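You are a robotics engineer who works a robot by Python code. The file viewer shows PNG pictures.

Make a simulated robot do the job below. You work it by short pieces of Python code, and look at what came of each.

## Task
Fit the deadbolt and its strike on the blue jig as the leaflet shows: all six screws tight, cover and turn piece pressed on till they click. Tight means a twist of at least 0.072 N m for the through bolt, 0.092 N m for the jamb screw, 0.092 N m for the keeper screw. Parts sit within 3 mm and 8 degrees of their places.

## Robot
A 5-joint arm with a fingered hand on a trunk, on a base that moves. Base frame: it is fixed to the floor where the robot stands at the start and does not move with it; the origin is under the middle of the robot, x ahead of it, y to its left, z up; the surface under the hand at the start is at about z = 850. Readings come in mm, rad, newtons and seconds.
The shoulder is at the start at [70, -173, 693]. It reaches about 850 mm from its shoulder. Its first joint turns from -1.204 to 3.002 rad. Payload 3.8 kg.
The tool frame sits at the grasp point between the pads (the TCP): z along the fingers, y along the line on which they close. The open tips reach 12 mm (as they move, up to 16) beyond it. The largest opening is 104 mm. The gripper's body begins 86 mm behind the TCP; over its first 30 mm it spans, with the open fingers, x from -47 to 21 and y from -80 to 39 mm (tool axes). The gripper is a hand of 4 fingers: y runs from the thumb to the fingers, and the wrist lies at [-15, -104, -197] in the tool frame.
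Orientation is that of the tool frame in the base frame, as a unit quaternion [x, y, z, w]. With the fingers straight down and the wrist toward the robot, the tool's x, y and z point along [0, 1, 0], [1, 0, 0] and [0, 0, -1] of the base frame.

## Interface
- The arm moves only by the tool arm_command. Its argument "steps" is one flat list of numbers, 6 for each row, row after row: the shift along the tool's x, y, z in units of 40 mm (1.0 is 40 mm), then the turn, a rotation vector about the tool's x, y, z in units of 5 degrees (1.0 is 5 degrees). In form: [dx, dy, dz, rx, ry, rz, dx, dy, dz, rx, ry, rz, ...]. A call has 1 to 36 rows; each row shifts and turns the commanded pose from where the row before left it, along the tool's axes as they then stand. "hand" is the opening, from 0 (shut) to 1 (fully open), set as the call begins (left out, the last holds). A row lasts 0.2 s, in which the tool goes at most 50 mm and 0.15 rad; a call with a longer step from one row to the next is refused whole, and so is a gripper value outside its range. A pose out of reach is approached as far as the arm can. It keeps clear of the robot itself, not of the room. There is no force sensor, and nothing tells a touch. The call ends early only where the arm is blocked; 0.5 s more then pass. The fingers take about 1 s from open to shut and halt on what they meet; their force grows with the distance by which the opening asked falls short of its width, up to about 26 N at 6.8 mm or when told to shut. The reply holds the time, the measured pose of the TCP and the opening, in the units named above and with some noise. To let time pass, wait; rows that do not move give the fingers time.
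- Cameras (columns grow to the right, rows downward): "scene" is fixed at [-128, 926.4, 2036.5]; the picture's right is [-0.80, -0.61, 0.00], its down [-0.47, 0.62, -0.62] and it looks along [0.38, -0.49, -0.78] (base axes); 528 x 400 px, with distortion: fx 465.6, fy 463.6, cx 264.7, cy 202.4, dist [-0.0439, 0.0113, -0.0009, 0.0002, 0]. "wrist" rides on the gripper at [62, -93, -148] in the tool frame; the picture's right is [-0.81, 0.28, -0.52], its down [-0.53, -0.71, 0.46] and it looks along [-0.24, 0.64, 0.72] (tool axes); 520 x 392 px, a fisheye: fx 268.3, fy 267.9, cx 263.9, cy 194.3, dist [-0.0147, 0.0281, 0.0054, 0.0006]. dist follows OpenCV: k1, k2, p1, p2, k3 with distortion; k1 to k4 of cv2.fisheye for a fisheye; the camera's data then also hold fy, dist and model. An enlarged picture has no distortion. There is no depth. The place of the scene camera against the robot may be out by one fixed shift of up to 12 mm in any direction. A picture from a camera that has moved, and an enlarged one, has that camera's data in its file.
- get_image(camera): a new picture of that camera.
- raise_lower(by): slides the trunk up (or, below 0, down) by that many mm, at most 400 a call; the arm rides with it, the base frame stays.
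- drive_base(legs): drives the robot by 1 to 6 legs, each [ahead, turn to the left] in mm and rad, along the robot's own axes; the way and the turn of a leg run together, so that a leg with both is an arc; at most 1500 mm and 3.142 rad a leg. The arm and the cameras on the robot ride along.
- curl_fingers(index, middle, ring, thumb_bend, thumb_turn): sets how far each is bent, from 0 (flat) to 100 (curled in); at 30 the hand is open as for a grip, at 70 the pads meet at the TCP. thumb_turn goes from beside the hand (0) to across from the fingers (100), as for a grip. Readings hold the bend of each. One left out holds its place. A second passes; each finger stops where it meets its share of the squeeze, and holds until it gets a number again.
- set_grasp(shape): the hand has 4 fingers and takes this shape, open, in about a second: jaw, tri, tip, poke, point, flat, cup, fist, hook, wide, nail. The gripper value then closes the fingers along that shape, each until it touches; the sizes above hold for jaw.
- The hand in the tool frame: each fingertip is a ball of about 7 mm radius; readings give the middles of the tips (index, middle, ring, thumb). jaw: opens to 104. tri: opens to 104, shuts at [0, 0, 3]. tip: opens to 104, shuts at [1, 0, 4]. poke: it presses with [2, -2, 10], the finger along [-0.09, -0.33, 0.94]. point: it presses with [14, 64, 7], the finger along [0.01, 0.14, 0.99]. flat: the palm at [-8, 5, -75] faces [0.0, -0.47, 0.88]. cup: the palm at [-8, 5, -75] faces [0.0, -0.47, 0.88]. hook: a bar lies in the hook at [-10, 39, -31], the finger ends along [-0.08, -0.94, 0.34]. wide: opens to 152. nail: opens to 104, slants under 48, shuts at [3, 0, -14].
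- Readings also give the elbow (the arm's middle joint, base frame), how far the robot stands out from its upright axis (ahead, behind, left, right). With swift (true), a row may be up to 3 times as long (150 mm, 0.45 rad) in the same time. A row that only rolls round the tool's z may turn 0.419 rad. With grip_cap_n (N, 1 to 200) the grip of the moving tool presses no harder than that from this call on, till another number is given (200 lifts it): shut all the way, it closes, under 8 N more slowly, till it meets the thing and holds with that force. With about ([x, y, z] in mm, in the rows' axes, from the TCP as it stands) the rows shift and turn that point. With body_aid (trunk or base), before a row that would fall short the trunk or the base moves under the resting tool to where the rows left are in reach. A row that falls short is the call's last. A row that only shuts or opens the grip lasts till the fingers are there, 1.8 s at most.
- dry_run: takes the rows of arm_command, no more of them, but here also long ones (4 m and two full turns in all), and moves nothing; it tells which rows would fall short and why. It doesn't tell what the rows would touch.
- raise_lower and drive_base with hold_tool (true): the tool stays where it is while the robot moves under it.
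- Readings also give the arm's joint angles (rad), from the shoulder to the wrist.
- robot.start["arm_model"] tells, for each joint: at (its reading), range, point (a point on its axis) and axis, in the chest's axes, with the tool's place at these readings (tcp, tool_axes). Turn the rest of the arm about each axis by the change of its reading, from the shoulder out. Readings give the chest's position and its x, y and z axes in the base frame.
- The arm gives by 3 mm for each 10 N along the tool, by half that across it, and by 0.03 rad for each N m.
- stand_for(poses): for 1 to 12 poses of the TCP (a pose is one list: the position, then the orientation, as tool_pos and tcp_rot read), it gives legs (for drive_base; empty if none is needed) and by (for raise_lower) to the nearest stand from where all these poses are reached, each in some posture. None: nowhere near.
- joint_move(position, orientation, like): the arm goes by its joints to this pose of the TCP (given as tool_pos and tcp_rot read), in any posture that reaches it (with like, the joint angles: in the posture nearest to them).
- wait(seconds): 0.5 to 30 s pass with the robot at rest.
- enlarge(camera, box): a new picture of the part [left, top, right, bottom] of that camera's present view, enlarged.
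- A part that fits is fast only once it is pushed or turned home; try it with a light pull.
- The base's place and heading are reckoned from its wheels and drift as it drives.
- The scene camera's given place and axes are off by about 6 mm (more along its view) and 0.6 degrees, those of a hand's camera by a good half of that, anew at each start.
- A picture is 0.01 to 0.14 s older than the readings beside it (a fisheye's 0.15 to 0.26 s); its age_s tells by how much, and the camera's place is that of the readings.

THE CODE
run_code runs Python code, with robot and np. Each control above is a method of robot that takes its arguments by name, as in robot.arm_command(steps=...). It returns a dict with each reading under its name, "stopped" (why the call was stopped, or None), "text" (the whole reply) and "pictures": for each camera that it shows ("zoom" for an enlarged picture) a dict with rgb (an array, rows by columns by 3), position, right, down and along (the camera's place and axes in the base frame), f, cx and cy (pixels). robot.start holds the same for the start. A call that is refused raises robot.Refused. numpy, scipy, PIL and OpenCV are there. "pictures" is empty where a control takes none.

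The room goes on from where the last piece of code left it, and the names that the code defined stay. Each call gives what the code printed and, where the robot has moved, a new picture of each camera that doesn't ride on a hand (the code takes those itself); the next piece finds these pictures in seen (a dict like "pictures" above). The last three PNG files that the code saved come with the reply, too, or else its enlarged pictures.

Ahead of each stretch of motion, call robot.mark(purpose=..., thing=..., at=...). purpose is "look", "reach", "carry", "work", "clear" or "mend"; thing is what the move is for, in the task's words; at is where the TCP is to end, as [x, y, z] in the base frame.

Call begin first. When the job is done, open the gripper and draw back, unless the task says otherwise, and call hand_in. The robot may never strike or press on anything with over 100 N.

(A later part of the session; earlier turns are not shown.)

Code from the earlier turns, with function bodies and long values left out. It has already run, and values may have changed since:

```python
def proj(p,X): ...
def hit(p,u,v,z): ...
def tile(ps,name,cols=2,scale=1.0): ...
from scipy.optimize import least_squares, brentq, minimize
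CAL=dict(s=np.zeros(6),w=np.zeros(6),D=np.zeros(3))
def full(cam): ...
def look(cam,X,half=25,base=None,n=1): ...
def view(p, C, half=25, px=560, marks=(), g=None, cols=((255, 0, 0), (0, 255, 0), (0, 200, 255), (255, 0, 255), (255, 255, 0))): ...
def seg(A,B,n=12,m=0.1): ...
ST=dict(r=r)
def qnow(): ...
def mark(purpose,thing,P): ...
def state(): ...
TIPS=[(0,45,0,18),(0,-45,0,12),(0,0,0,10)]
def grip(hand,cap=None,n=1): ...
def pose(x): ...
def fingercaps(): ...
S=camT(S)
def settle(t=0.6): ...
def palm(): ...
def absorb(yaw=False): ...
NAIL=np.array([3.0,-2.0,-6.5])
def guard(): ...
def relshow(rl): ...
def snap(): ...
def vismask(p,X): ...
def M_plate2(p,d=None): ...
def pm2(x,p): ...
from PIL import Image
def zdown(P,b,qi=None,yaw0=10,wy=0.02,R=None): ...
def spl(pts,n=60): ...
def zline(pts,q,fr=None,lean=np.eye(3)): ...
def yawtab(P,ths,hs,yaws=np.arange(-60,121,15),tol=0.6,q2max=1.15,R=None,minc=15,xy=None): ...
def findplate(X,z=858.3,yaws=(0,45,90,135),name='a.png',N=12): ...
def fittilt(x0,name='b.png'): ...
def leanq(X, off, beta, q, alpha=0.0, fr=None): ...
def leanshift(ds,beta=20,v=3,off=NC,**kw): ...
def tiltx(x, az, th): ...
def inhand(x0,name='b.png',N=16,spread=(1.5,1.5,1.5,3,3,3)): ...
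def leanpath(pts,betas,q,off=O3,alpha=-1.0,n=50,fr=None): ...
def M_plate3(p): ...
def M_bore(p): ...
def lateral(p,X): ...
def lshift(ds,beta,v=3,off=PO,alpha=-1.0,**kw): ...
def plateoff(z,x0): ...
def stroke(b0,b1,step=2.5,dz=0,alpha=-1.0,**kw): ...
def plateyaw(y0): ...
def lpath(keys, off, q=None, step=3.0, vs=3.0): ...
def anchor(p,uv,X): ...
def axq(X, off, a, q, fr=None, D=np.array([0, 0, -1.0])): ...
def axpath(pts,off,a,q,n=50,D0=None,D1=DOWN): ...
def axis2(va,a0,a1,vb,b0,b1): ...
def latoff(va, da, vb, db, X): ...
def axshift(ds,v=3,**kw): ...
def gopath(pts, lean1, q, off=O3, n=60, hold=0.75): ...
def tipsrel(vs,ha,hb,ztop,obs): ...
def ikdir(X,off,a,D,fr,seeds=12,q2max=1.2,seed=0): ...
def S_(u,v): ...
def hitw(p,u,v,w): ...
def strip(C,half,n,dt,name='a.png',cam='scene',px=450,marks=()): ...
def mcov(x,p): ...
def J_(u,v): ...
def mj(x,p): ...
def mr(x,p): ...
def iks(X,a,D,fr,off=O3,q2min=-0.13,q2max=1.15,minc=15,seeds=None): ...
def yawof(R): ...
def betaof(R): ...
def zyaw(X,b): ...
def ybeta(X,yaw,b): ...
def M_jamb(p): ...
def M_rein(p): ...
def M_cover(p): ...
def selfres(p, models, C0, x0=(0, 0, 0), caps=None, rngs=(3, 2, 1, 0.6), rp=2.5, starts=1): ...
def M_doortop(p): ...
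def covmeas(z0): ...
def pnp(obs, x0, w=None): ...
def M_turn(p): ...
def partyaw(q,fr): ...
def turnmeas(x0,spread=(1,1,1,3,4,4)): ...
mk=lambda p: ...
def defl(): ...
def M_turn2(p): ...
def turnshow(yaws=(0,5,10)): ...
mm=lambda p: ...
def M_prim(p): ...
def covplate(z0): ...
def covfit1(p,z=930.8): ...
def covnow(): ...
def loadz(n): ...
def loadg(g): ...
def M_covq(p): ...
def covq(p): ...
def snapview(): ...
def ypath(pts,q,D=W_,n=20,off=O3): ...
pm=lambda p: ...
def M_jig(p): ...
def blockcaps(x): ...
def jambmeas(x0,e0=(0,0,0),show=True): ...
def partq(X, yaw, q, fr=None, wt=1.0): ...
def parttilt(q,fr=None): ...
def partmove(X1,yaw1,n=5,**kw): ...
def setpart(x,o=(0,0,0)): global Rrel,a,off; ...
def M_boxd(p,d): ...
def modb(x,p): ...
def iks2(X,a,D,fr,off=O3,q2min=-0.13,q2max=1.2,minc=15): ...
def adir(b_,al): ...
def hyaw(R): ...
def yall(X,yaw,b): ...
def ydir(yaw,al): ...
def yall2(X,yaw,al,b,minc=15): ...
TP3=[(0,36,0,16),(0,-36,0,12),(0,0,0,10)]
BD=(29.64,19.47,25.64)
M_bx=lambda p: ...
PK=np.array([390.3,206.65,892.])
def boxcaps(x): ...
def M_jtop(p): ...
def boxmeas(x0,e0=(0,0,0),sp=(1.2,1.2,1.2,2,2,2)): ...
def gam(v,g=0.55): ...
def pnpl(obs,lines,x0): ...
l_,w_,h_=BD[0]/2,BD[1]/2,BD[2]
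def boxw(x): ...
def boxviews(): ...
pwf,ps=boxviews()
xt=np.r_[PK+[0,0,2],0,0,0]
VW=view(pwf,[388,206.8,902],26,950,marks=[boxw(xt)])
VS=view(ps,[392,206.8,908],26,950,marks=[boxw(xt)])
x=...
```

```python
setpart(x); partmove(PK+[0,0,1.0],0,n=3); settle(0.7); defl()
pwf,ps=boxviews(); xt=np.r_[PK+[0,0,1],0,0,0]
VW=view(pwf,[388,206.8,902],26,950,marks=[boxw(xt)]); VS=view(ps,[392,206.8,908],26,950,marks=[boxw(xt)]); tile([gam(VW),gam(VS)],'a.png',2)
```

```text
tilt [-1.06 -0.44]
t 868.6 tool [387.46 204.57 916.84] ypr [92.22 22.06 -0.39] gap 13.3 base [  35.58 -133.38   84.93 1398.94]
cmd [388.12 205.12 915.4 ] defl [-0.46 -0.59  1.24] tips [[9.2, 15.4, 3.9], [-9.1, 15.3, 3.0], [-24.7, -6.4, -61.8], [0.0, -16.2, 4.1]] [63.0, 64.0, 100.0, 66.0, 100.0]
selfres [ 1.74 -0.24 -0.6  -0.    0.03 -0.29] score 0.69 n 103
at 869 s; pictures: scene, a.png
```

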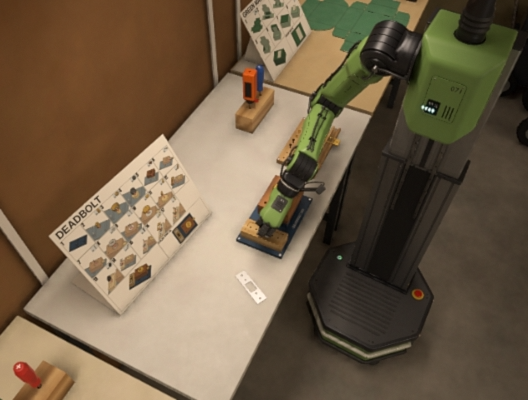

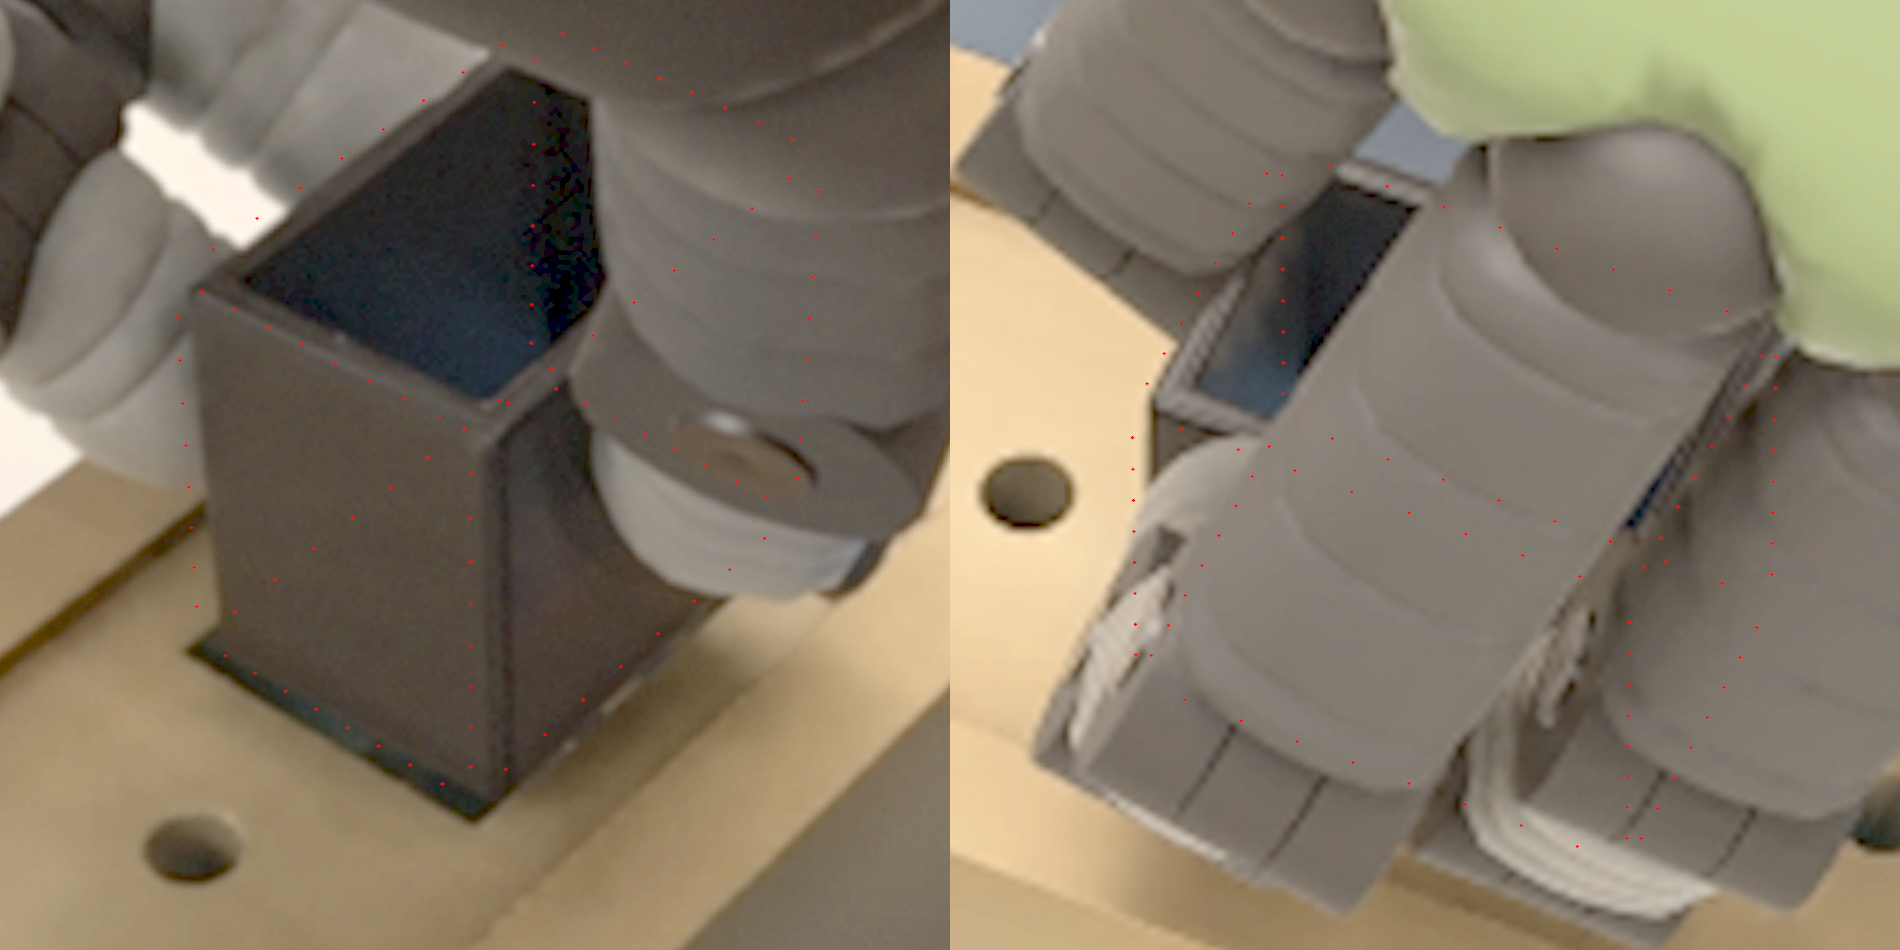

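```python
x=pnpl([(VW,[-l_,w_,h_],(190,289)),(VW,[-l_,-w_,h_],(490,446)),(VW,[-l_,w_,0],(222,640)),(VW,[-l_,-w_,0],(498,803)),(VS,[l_,w_,h_],(198,405))],
  [(VW,[-l_,w_,h_],[l_,w_,h_],(490,56)),(VW,[-l_,-w_,0],[l_,-w_,0],(725,600)),(VS,[l_,-w_,h_],[-l_,-w_,h_],(405,155)),(VS,[l_,-w_,h_],[-l_,-w_,h_],(485,183)),(VS,[l_,w_,h_],[l_,-w_,h_],(270,287))],[391,207,894,0,0,0])
d=PK-x[:3]; axshift([[d[0]*0.8,d[1]*0.8,0]],v=0.5); settle(0.8); defl()
pwf,ps=boxviews(); xt=np.r_[PK+[0,0,1],0,0,0]
VW=view(pwf,[388,206.8,902],26,950,marks=[boxw(xt)]); VS=view(ps,[392,206.8,908],26,950,marks=[boxw(xt)]); tile([gam(VW),gam(VS)],'a.png',2)
```

```text
pnp [390.56 205.48 893.39   1.3   -0.35  -1.29] res [-0.2  0.2  0.  -0.1 -0.1  0.6  0.   0.2 -0.1 -0.4 -0.1  0.5  0.   0.   0.8]
t 869.7 tool [387.17 205.64 914.94] ypr [91.99 22.06 -0.43] gap 13.7 base [  35.52 -133.17   84.93 1398.94]
cmd [387.9  206.06 915.4 ] defl [-0.81 -0.3  -0.46] tips [[9.2, 15.4, 3.9], [-9.1, 15.3, 3.0], [-24.7, -6.4, -61.8], [0.0, -16.2, 4.1]] [63.0, 64.0, 100.0, 66.0, 100.0]
selfres [ 0.04 -0.64 -2.41  0.    0.03 -0.3 ] score 0.71 n 101
at 871 s; pictures: scene, a.png
```

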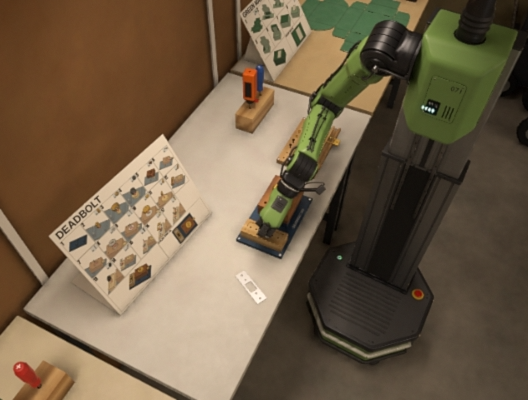

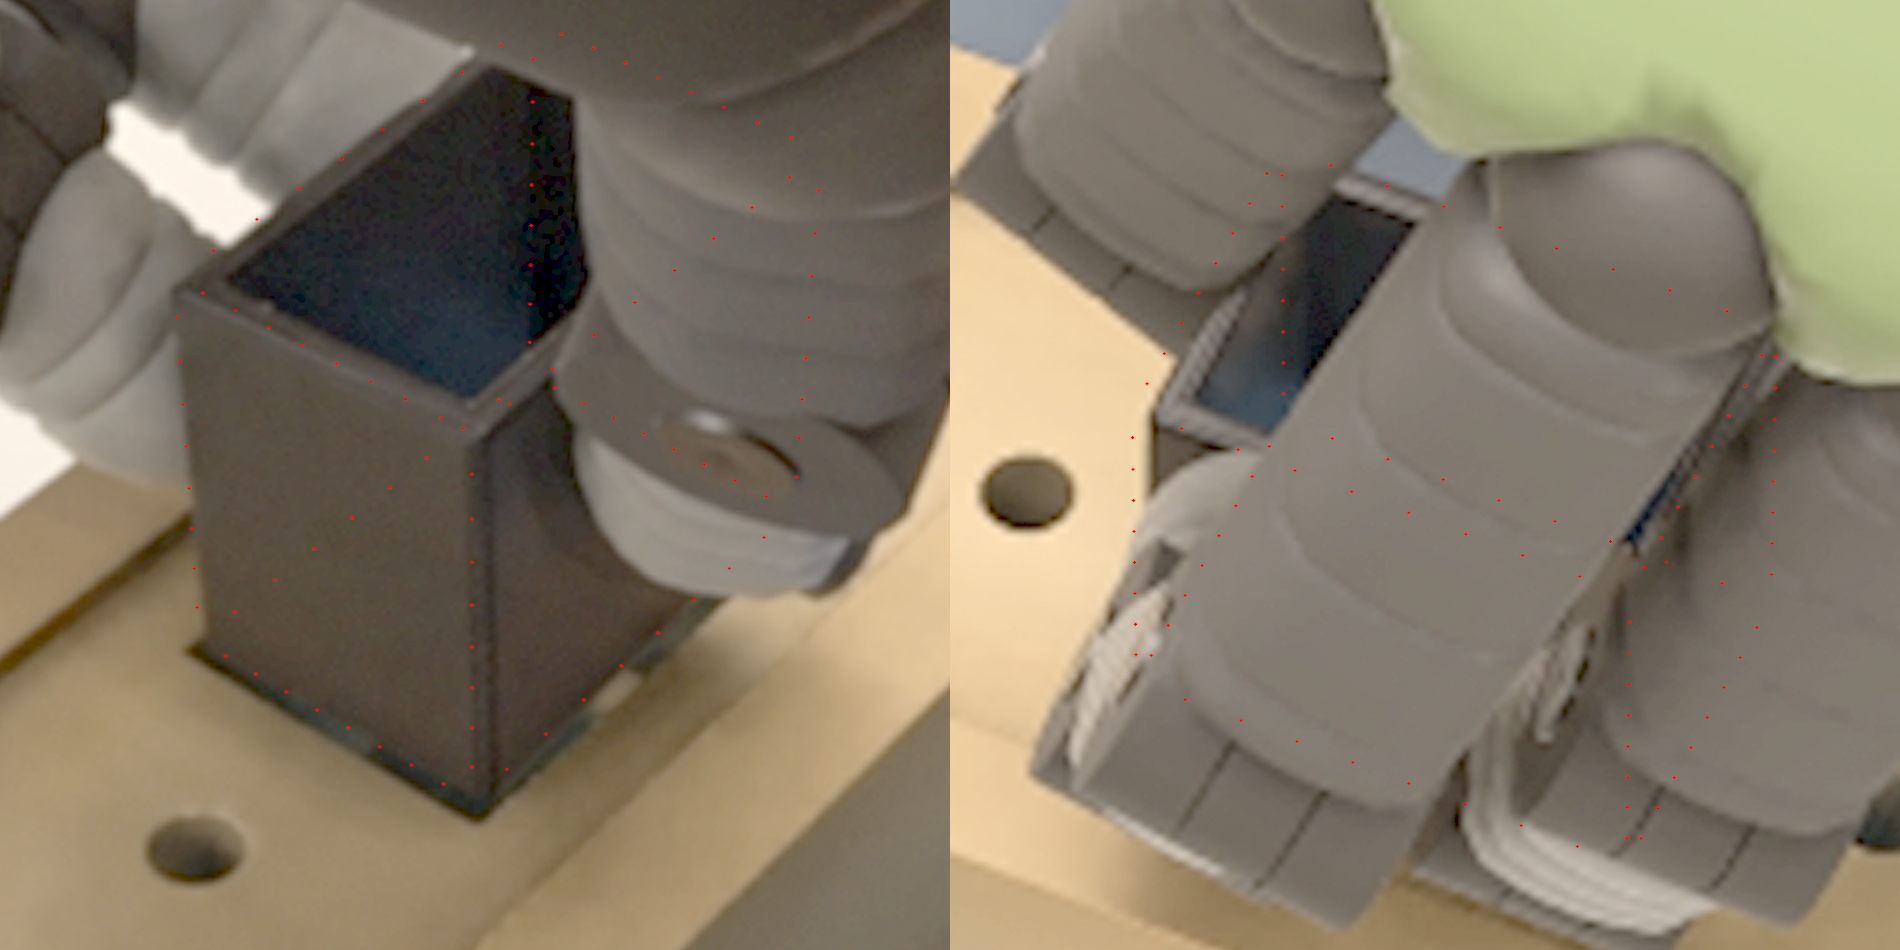

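```python
axshift([[0.3,0.25,-0.7],[0.1,0,-4.8]],v=1.2); settle(0.6); defl()
pwf,ps=boxviews(); xt=np.r_[PK+[0,0,-4.3],0,0,0]
VW=view(pwf,[388,206.8,900],26,950,marks=[boxw(xt)]); VS=view(ps,[392,206.8,904],26,950,marks=[boxw(xt)]); tile([gam(VW),gam(VS)],'a.png',2)
```

```text
t 872.2 tool [387.6  205.76 910.94] ypr [92.45 22.06 -0.23] gap 14.3 base [  35.54 -133.07   84.93 1398.84]
cmd [388.31 206.3  909.9 ] defl [-0.55 -0.77  0.73] tips [[7.8, 15.9, 4.1], [-9.1, 15.3, 3.0], [-24.7, -6.4, -61.8], [1.1, -14.9, 3.1]] [63.0, 64.0, 100.0, 65.0, 100.0]
selfres [ 1.07  0.19 -0.82 -0.    0.03 -0.31] score 0.71 n 108
at 873 s; pictures: scene, a.png
```

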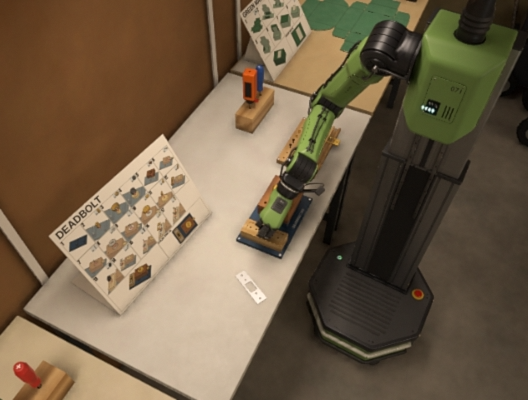

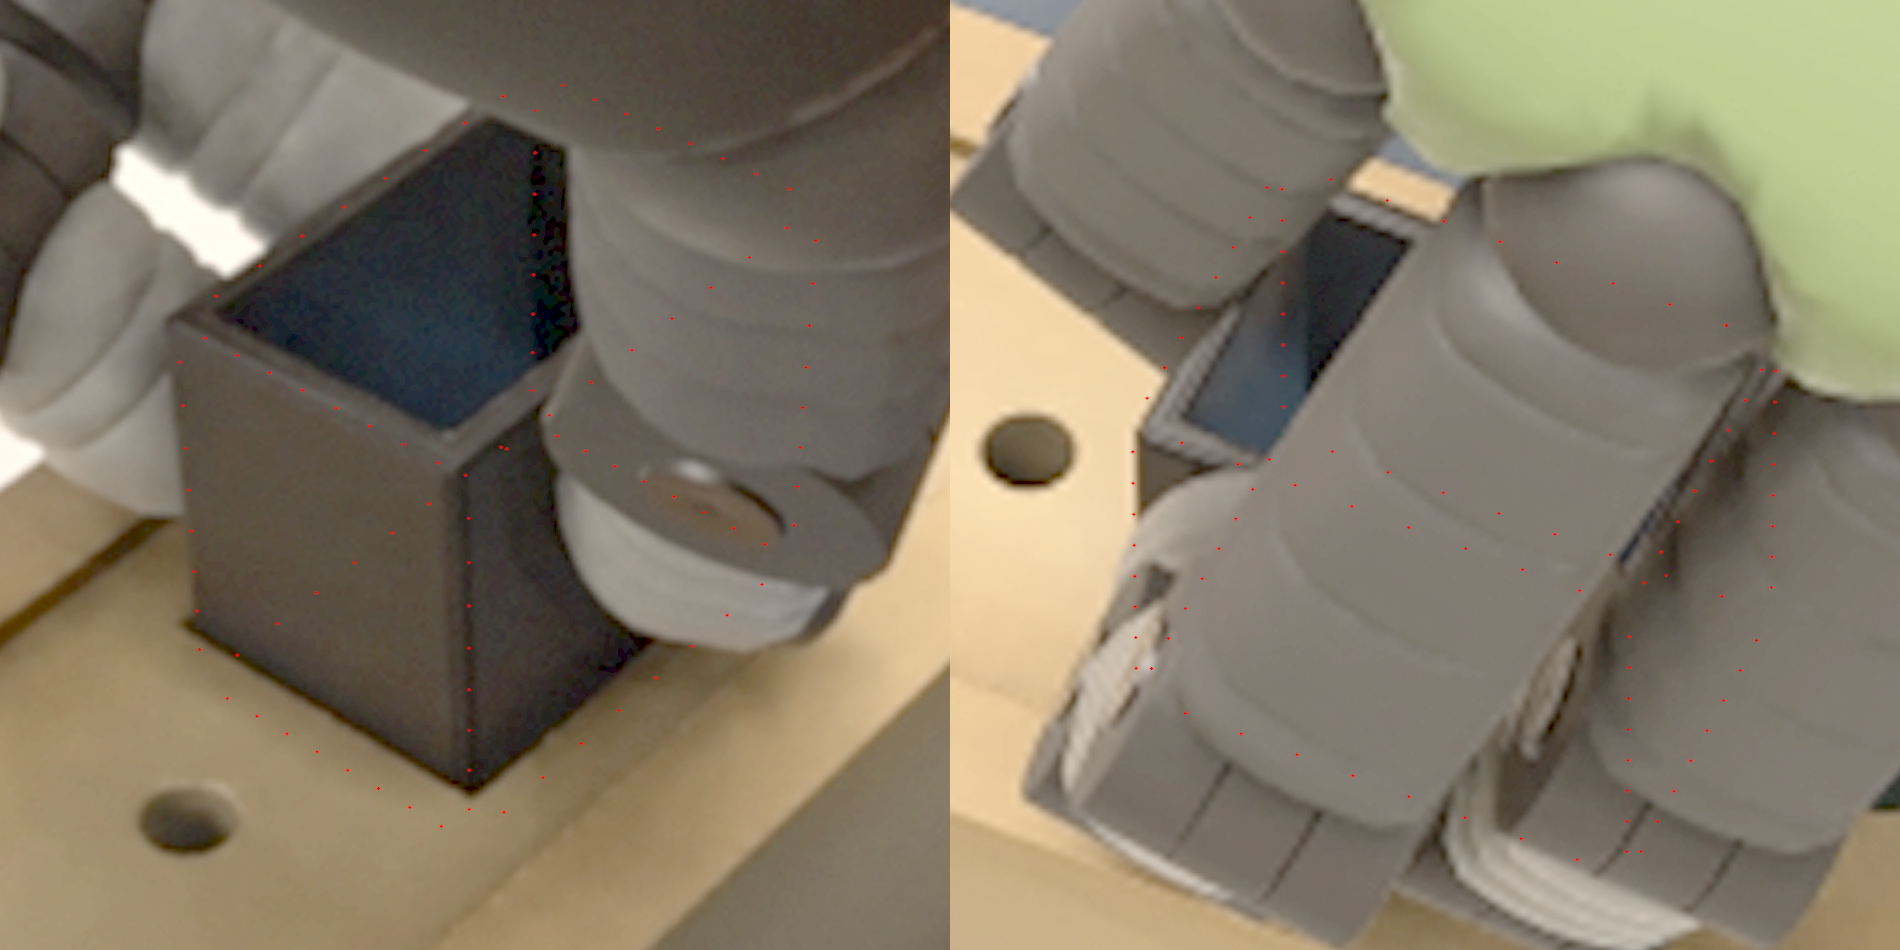

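```python
axshift([[0,0,-2.2]],v=1.2); mark('clear','dust box',ST['cmd'][0]+[0,0,40]); grip(28/104); settle(0.6)
pwf,ps=boxviews()
VW=view(pwf,[388,206.8,895],30,950); VS=view(ps,[392,206.8,900],30,950); tile([gam(VW),gam(VS)],'a.png',2)
```

```text
t 873.3 tool [388.89 206.63 908.84] ypr [92.58 22.09 -0.1 ] gap 14.4 base [  35.3  -133.73   84.93 1399.04]
t 874.6 tool [388.07 203.53 907.94] ypr [92.58 22.09 -0.1 ] gap 27.6 base [  34.95 -134.99   84.92 1400.64]
[[7.8, 19.2, 3.0], [-8.4, 20.3, 4.8], [-25.1, -7.1, -55.4], [-0.3, -22.2, 2.7]] [61.0, 59.0, 95.0, 60.0, 100.0]
selfres [ 1.35  0.72 -0.75 -0.    0.02 -0.18] score 0.69 n 92
at 875 s; pictures: scene, a.png
```

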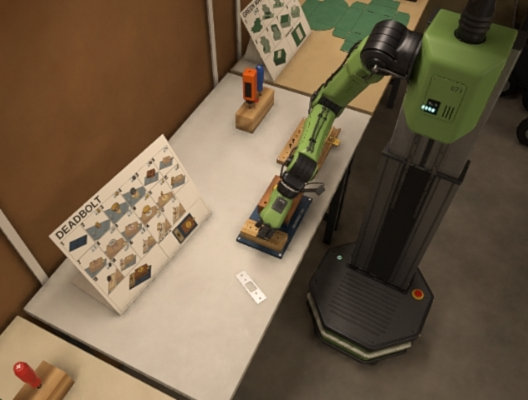

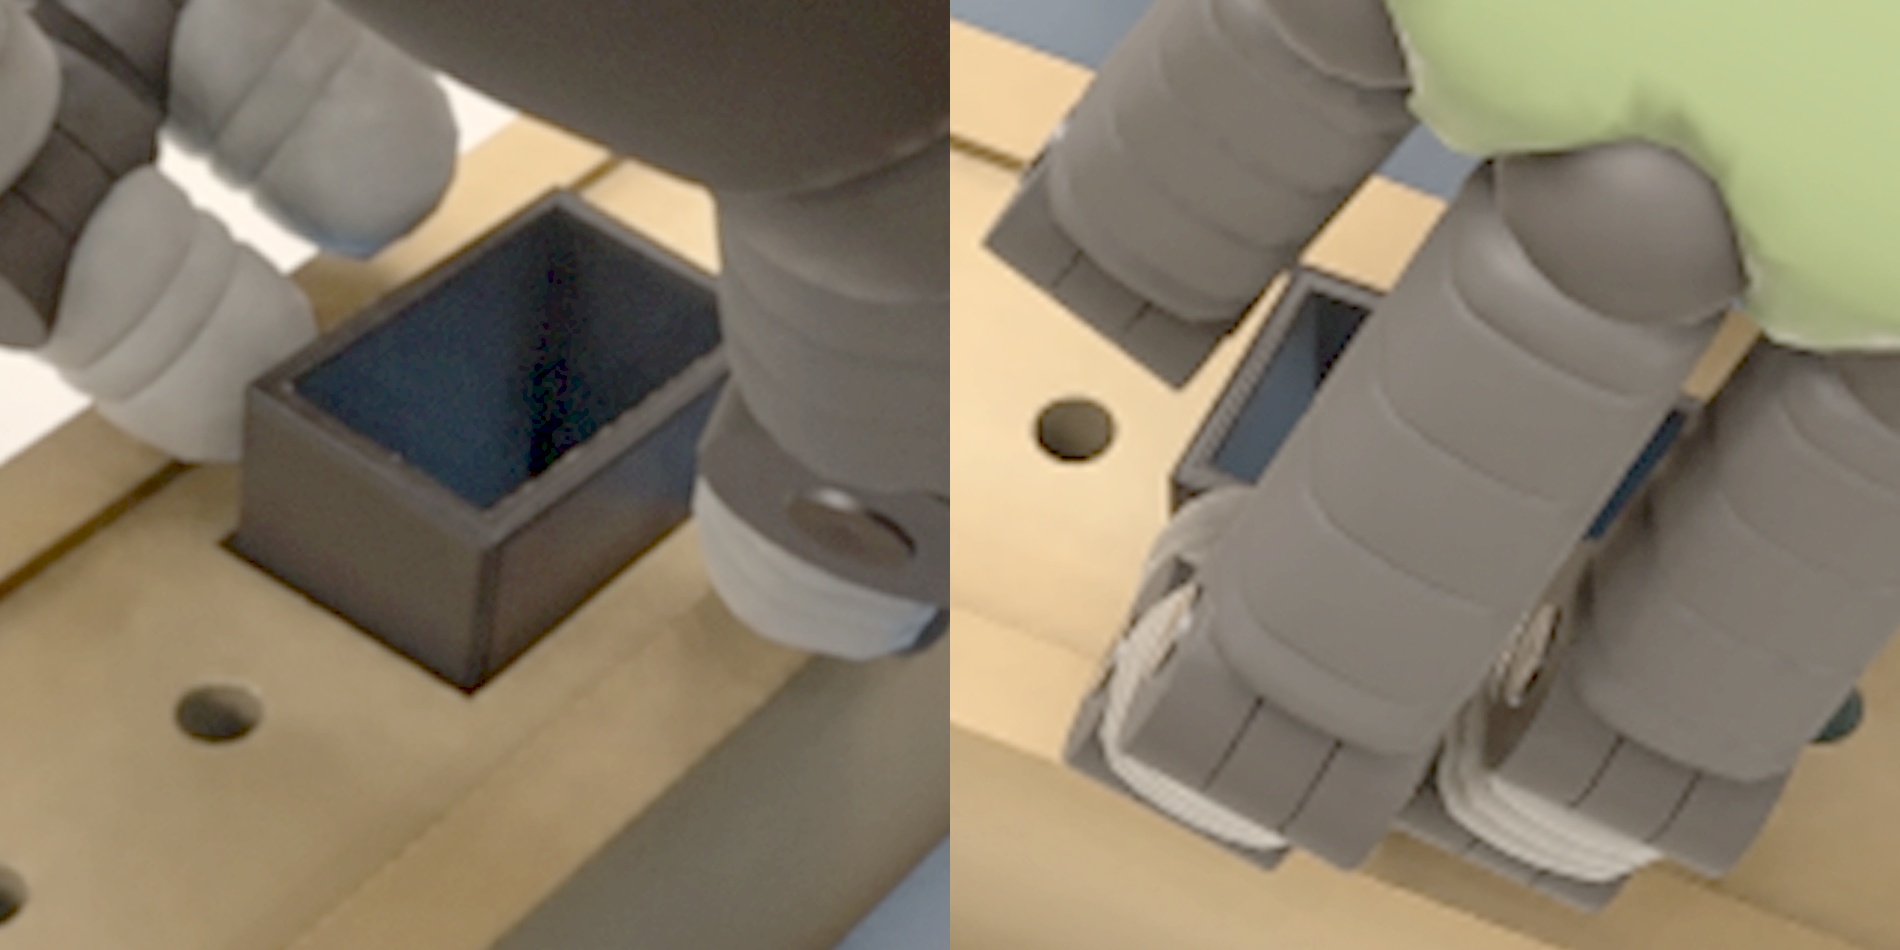

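```python
axshift([[0,2,4],[0,0,18]],v=4,hand=40/104); settle(0.6)
pwf,ps=boxviews()
VW=view(pwf,[388,206.8,895],30,950); VS=view(ps,[392,206.8,900],30,950); tile([gam(VW),gam(VS)],'a.png',2)
```

```text
t 877.0 tool [388.64 207.39 929.84] ypr [90.7  22.04 -0.91] gap 38.7 base [  34.18 -131.17   84.93 1399.04]
selfres [ 0.7   0.17 -1.02 -0.    0.02 -0.26] score 0.72 n 101
at 878 s; pictures: scene, a.png
```

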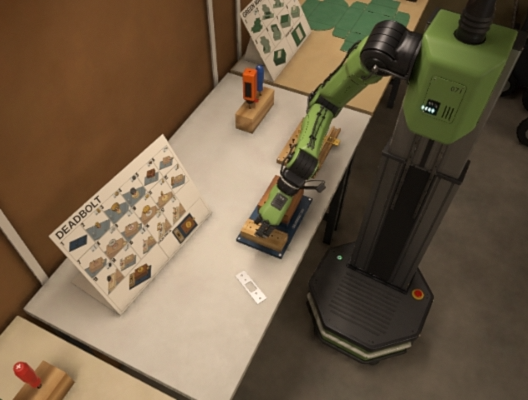

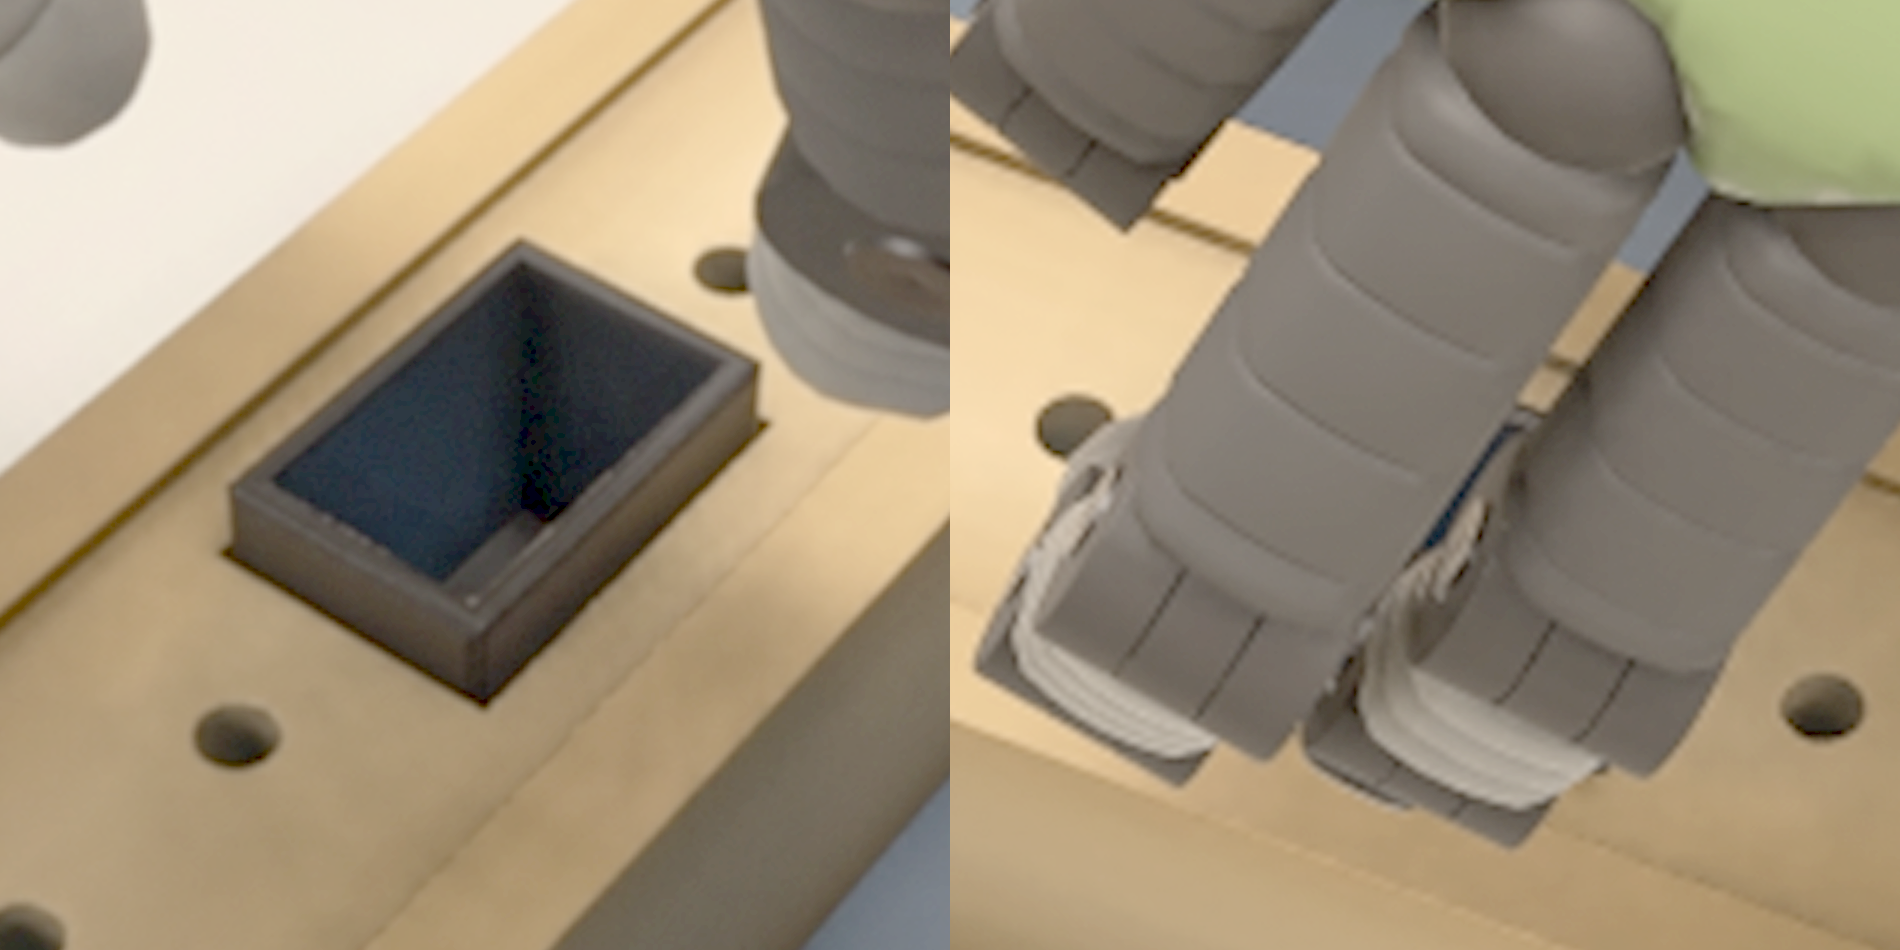

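```python
v=view(ps,[390.3,206.8,885],76,1400)
for z in (892,874,872,870,868,866): print(z,proj(v,[405.9,196.0,z])[0].round(0))
xb=pnpl([(VW,[-l_,w_,h_],(228,488)),(VW,[l_,w_,h_],(520,236)),(VW,[l_,-w_,h_],(761,362)),(VW,[-l_,-w_,h_],(476,630))],[(VW,[-l_,w_,h_],[-l_,w_,0],(232,548)),(VW,[l_,-w_,h_],[l_,-w_,0],(756,420)),(VW,[-l_,-w_,h_],[-l_,-w_,0],(481,695))],[390.3,206.7,872,0,0,0])
for zt in (896,897,898,899): print(zt,[hit(VW,*uv,zt)[:2].round(1) for uv in ((228,488),(520,236),(761,362),(476,630))])
im=Image.open('leaflet.png'); W_i,H_i=im.size; s=W_i/1800
a_=im.crop((int(30*s),int(690*s),int(900*s),int(965*s))).resize((1900,600),Image.LANCZOS); b_=im.crop((int(900*s),int(690*s),int(1480*s),int(965*s))).resize((1266,600),Image.LANCZOS); c_=im.crop((int(270*s),int(975*s),int(470*s),int(1165*s))).resize((630,600),Image.LANCZOS)
o=Image.new('RGB',(1900,1200)); o.paste(a_,(0,0)); o.paste(b_,(0,600)); o.paste(c_,(1270,600)); o.save('a.png')
```

```text
892 [610. 540.]
874 [611. 636.]
872 [611. 646.]
870 [611. 657.]
868 [611. 667.]
866 [611. 677.]
pnp [390.   206.36 872.4   -0.4   -0.33   0.52] res [ 0.  -0.  -0.   0.1  0.  -0.1  0.1  0.1  0.   0.  -0.2]
896 [array([376.9, 217.7]), array([406.9, 217.4]), array([406.6, 197.6]), array([376.9, 198.2])]
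897 [array([376.2, 217.1]), array([406. , 216.7]), array([405.7, 197.1]), array([376.2, 197.7])]
898 [array([375.5, 216.4]), array([405.1, 216.1]), array([404.8, 196.6]), array([375.5, 197.1])]
899 [array([374.8, 215.7]), array([404.2, 215.4]), array([403.9, 196. ]), array([374.8, 196.6])]
at 878 s; pictures: a.png
```

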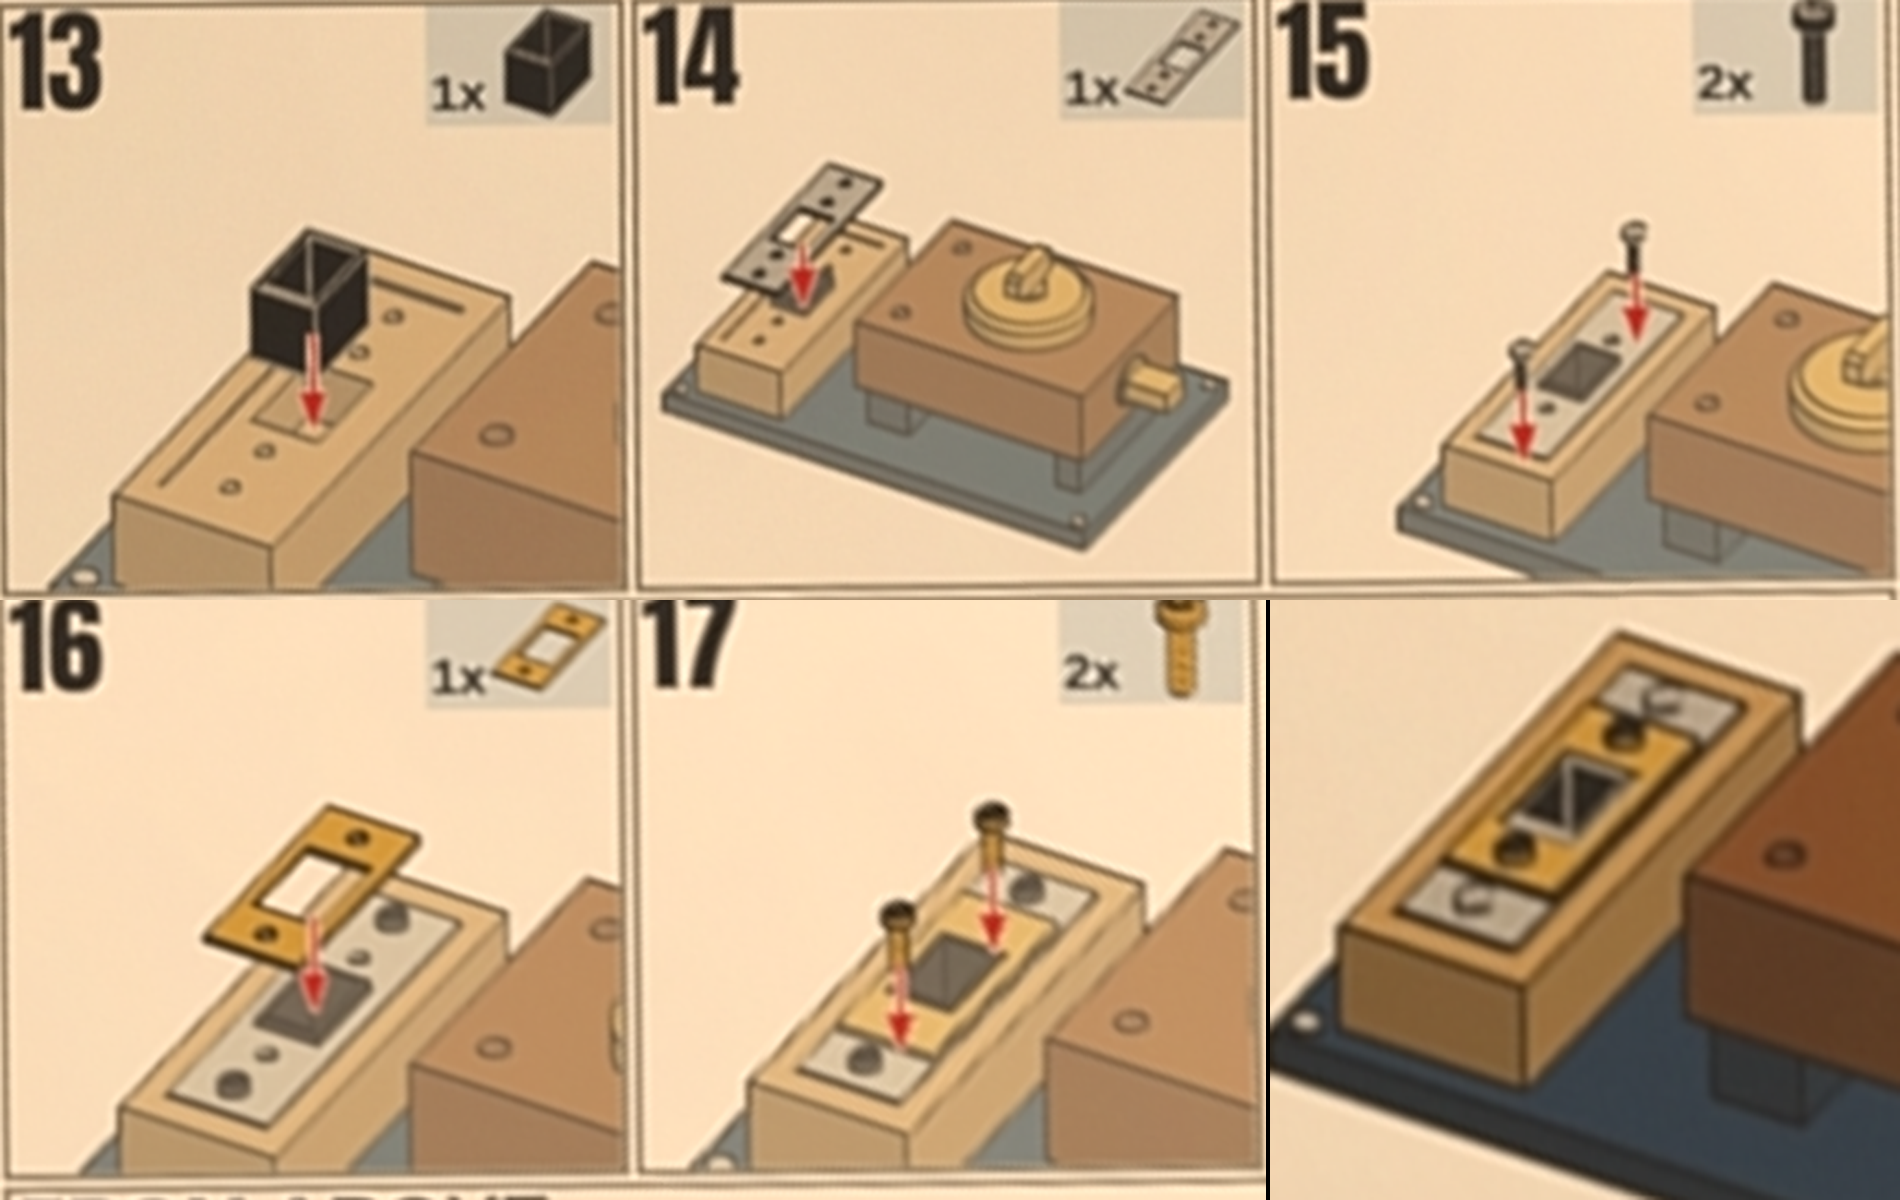

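View /workdir/runs/start0/leaflet.png

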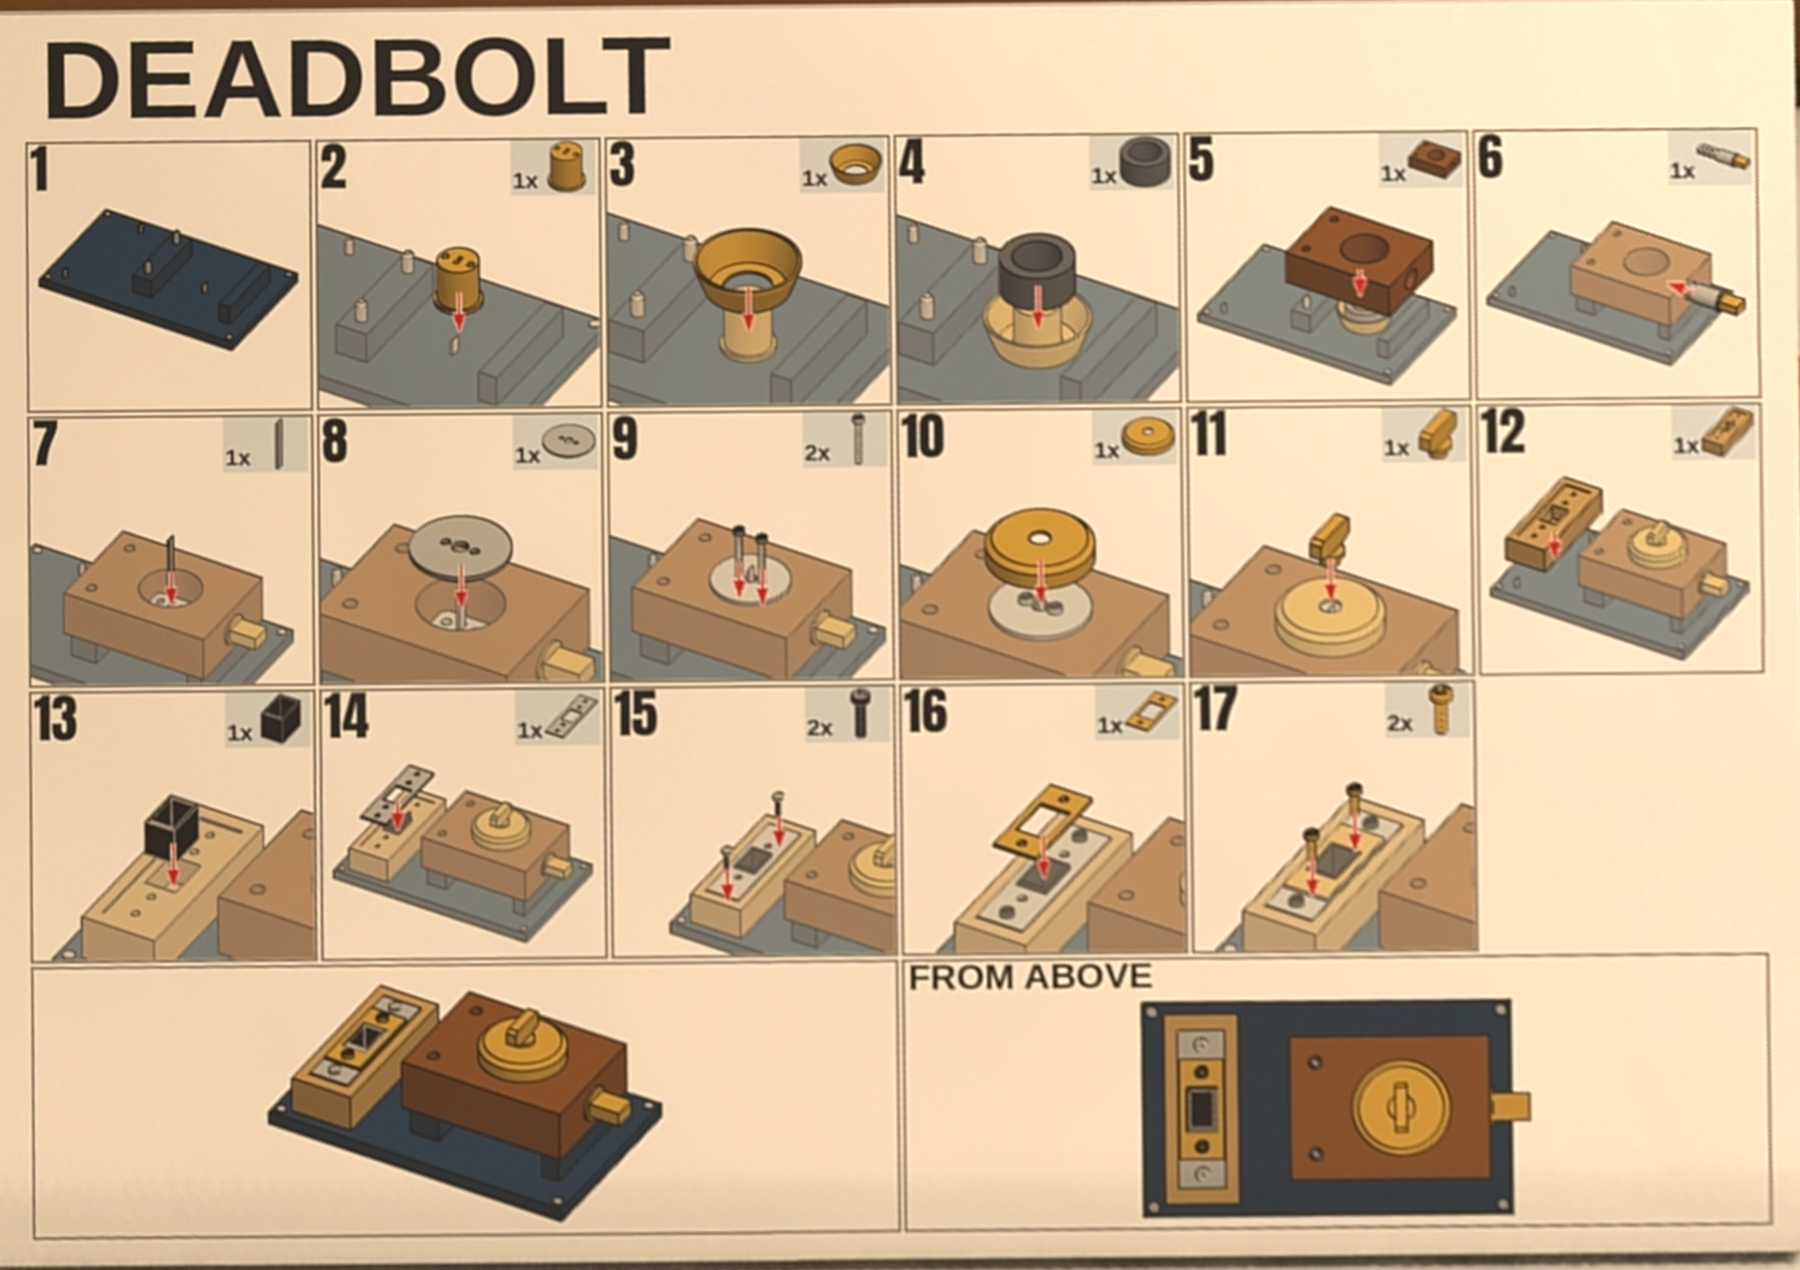

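```python
state(); print(qnow().round(3), NAIL, TIPS, TP3, ST['E'], CAL['D'])
S=full('scene')
ps=look('scene',[390,280,870],170,S,3)
tile([view(ps,[390,280,870],160,950), full('scene')],'a.png',2)
```

```text
t 877.6 tool [388.66 206.98 929.74] ypr [90.7  22.04 -0.91] gap 38.7 base [  34.13 -131.46   84.93 1399.04]
[-0.382  0.49   2.136 -1.124  0.101] [ 3.  -2.  -6.5] [(0, 45, 0, 18), (0, -45, 0, 12), (0, 0, 0, 10)] [(0, 36, 0, 16), (0, -36, 0, 12), (0, 0, 0, 10)] (array([390., 207., 892.]), array([ 0.705,  0.17 , -1.022, -0.   ,  0.024, -0.26 ])) [-9.911  5.97   0.751  0.139]
at 878 s; pictures: a.png
```

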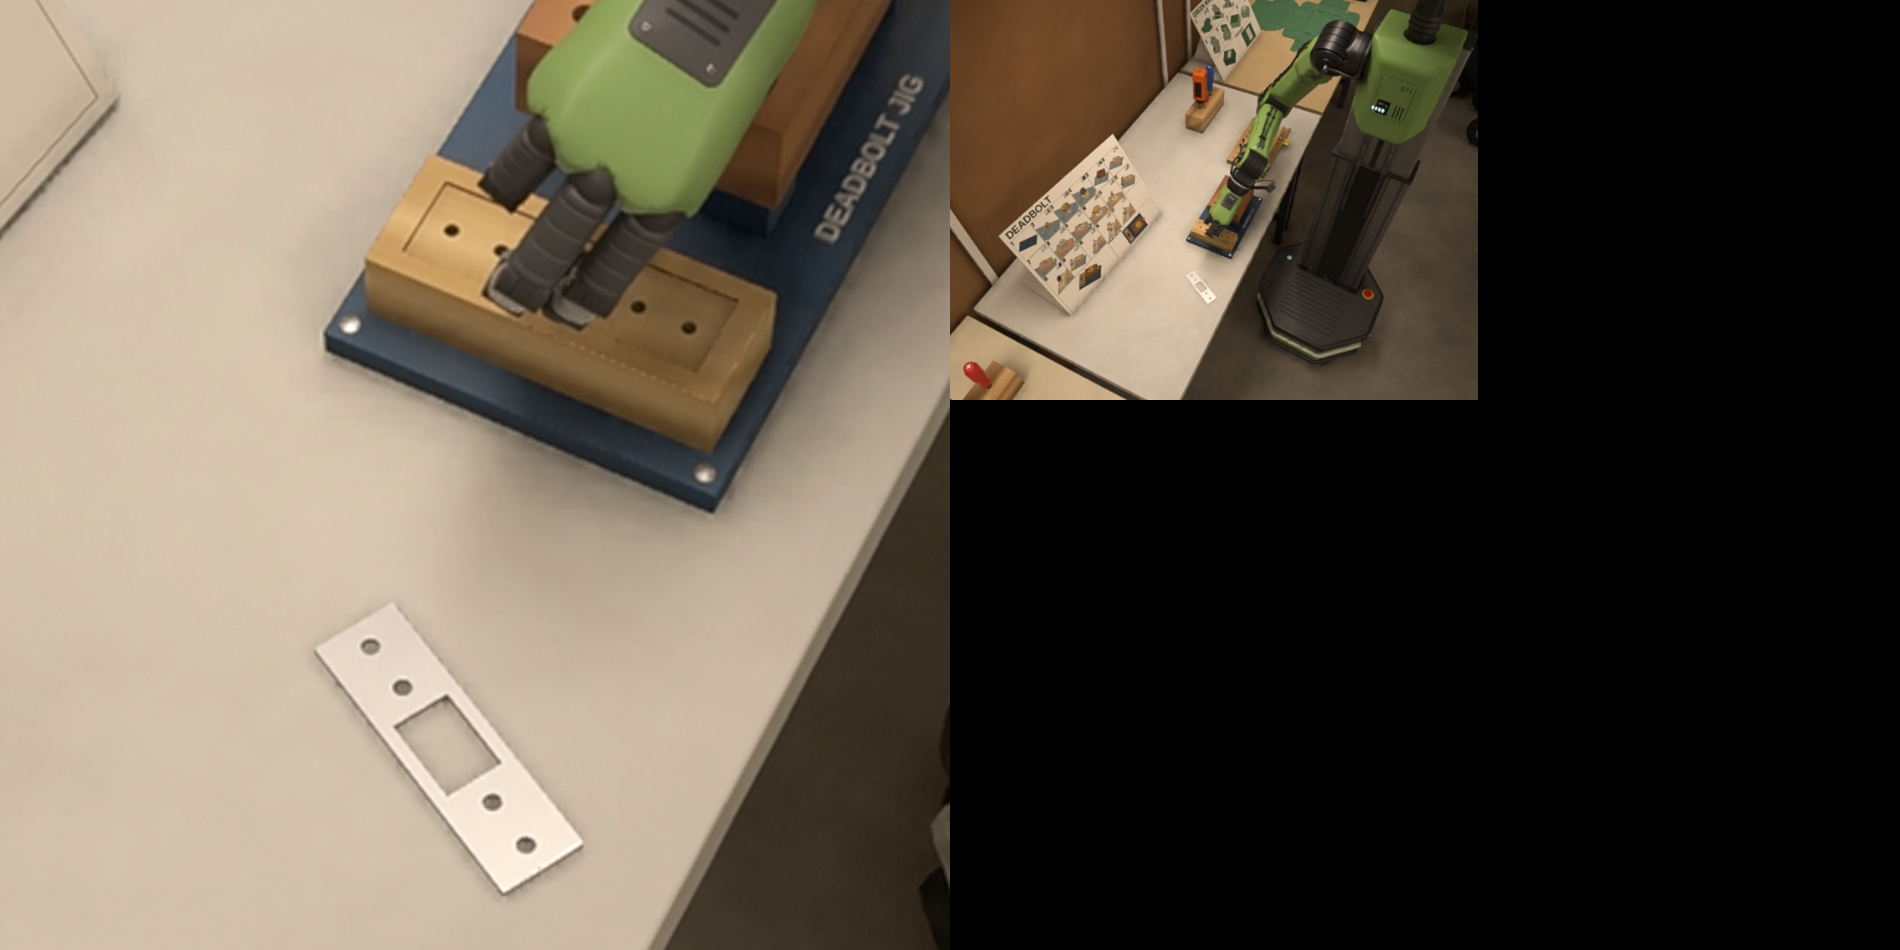

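```python
import linecache
ks=[k for k in linecache.cache if not k.startswith('/') ]
print(len(ks),ks[:3],ks[-3:])
H=[(k,''.join(linecache.cache[k][2])) for k in ks if len(linecache.cache[k])>2]
idx=[i for i,(k,s) in enumerate(H) if 'nail' in s.lower()]
print([(i,H[i][0]) for i in idx])
```

```text
524 ['code0', 'code1', 'code2'] ['code521', 'code522', 'code523']
[(148, 'code148'), (151, 'code151'), (156, 'code156'), (157, 'code157'), (173, 'code173'), (175, 'code175'), (176, 'code176'), (177, 'code177'), (178, 'code178'), (223, 'code223'), (272, 'code272'), (522, 'code522'), (523, 'code523')]
at 878 s; pictures: none, as the robot has not moved
```

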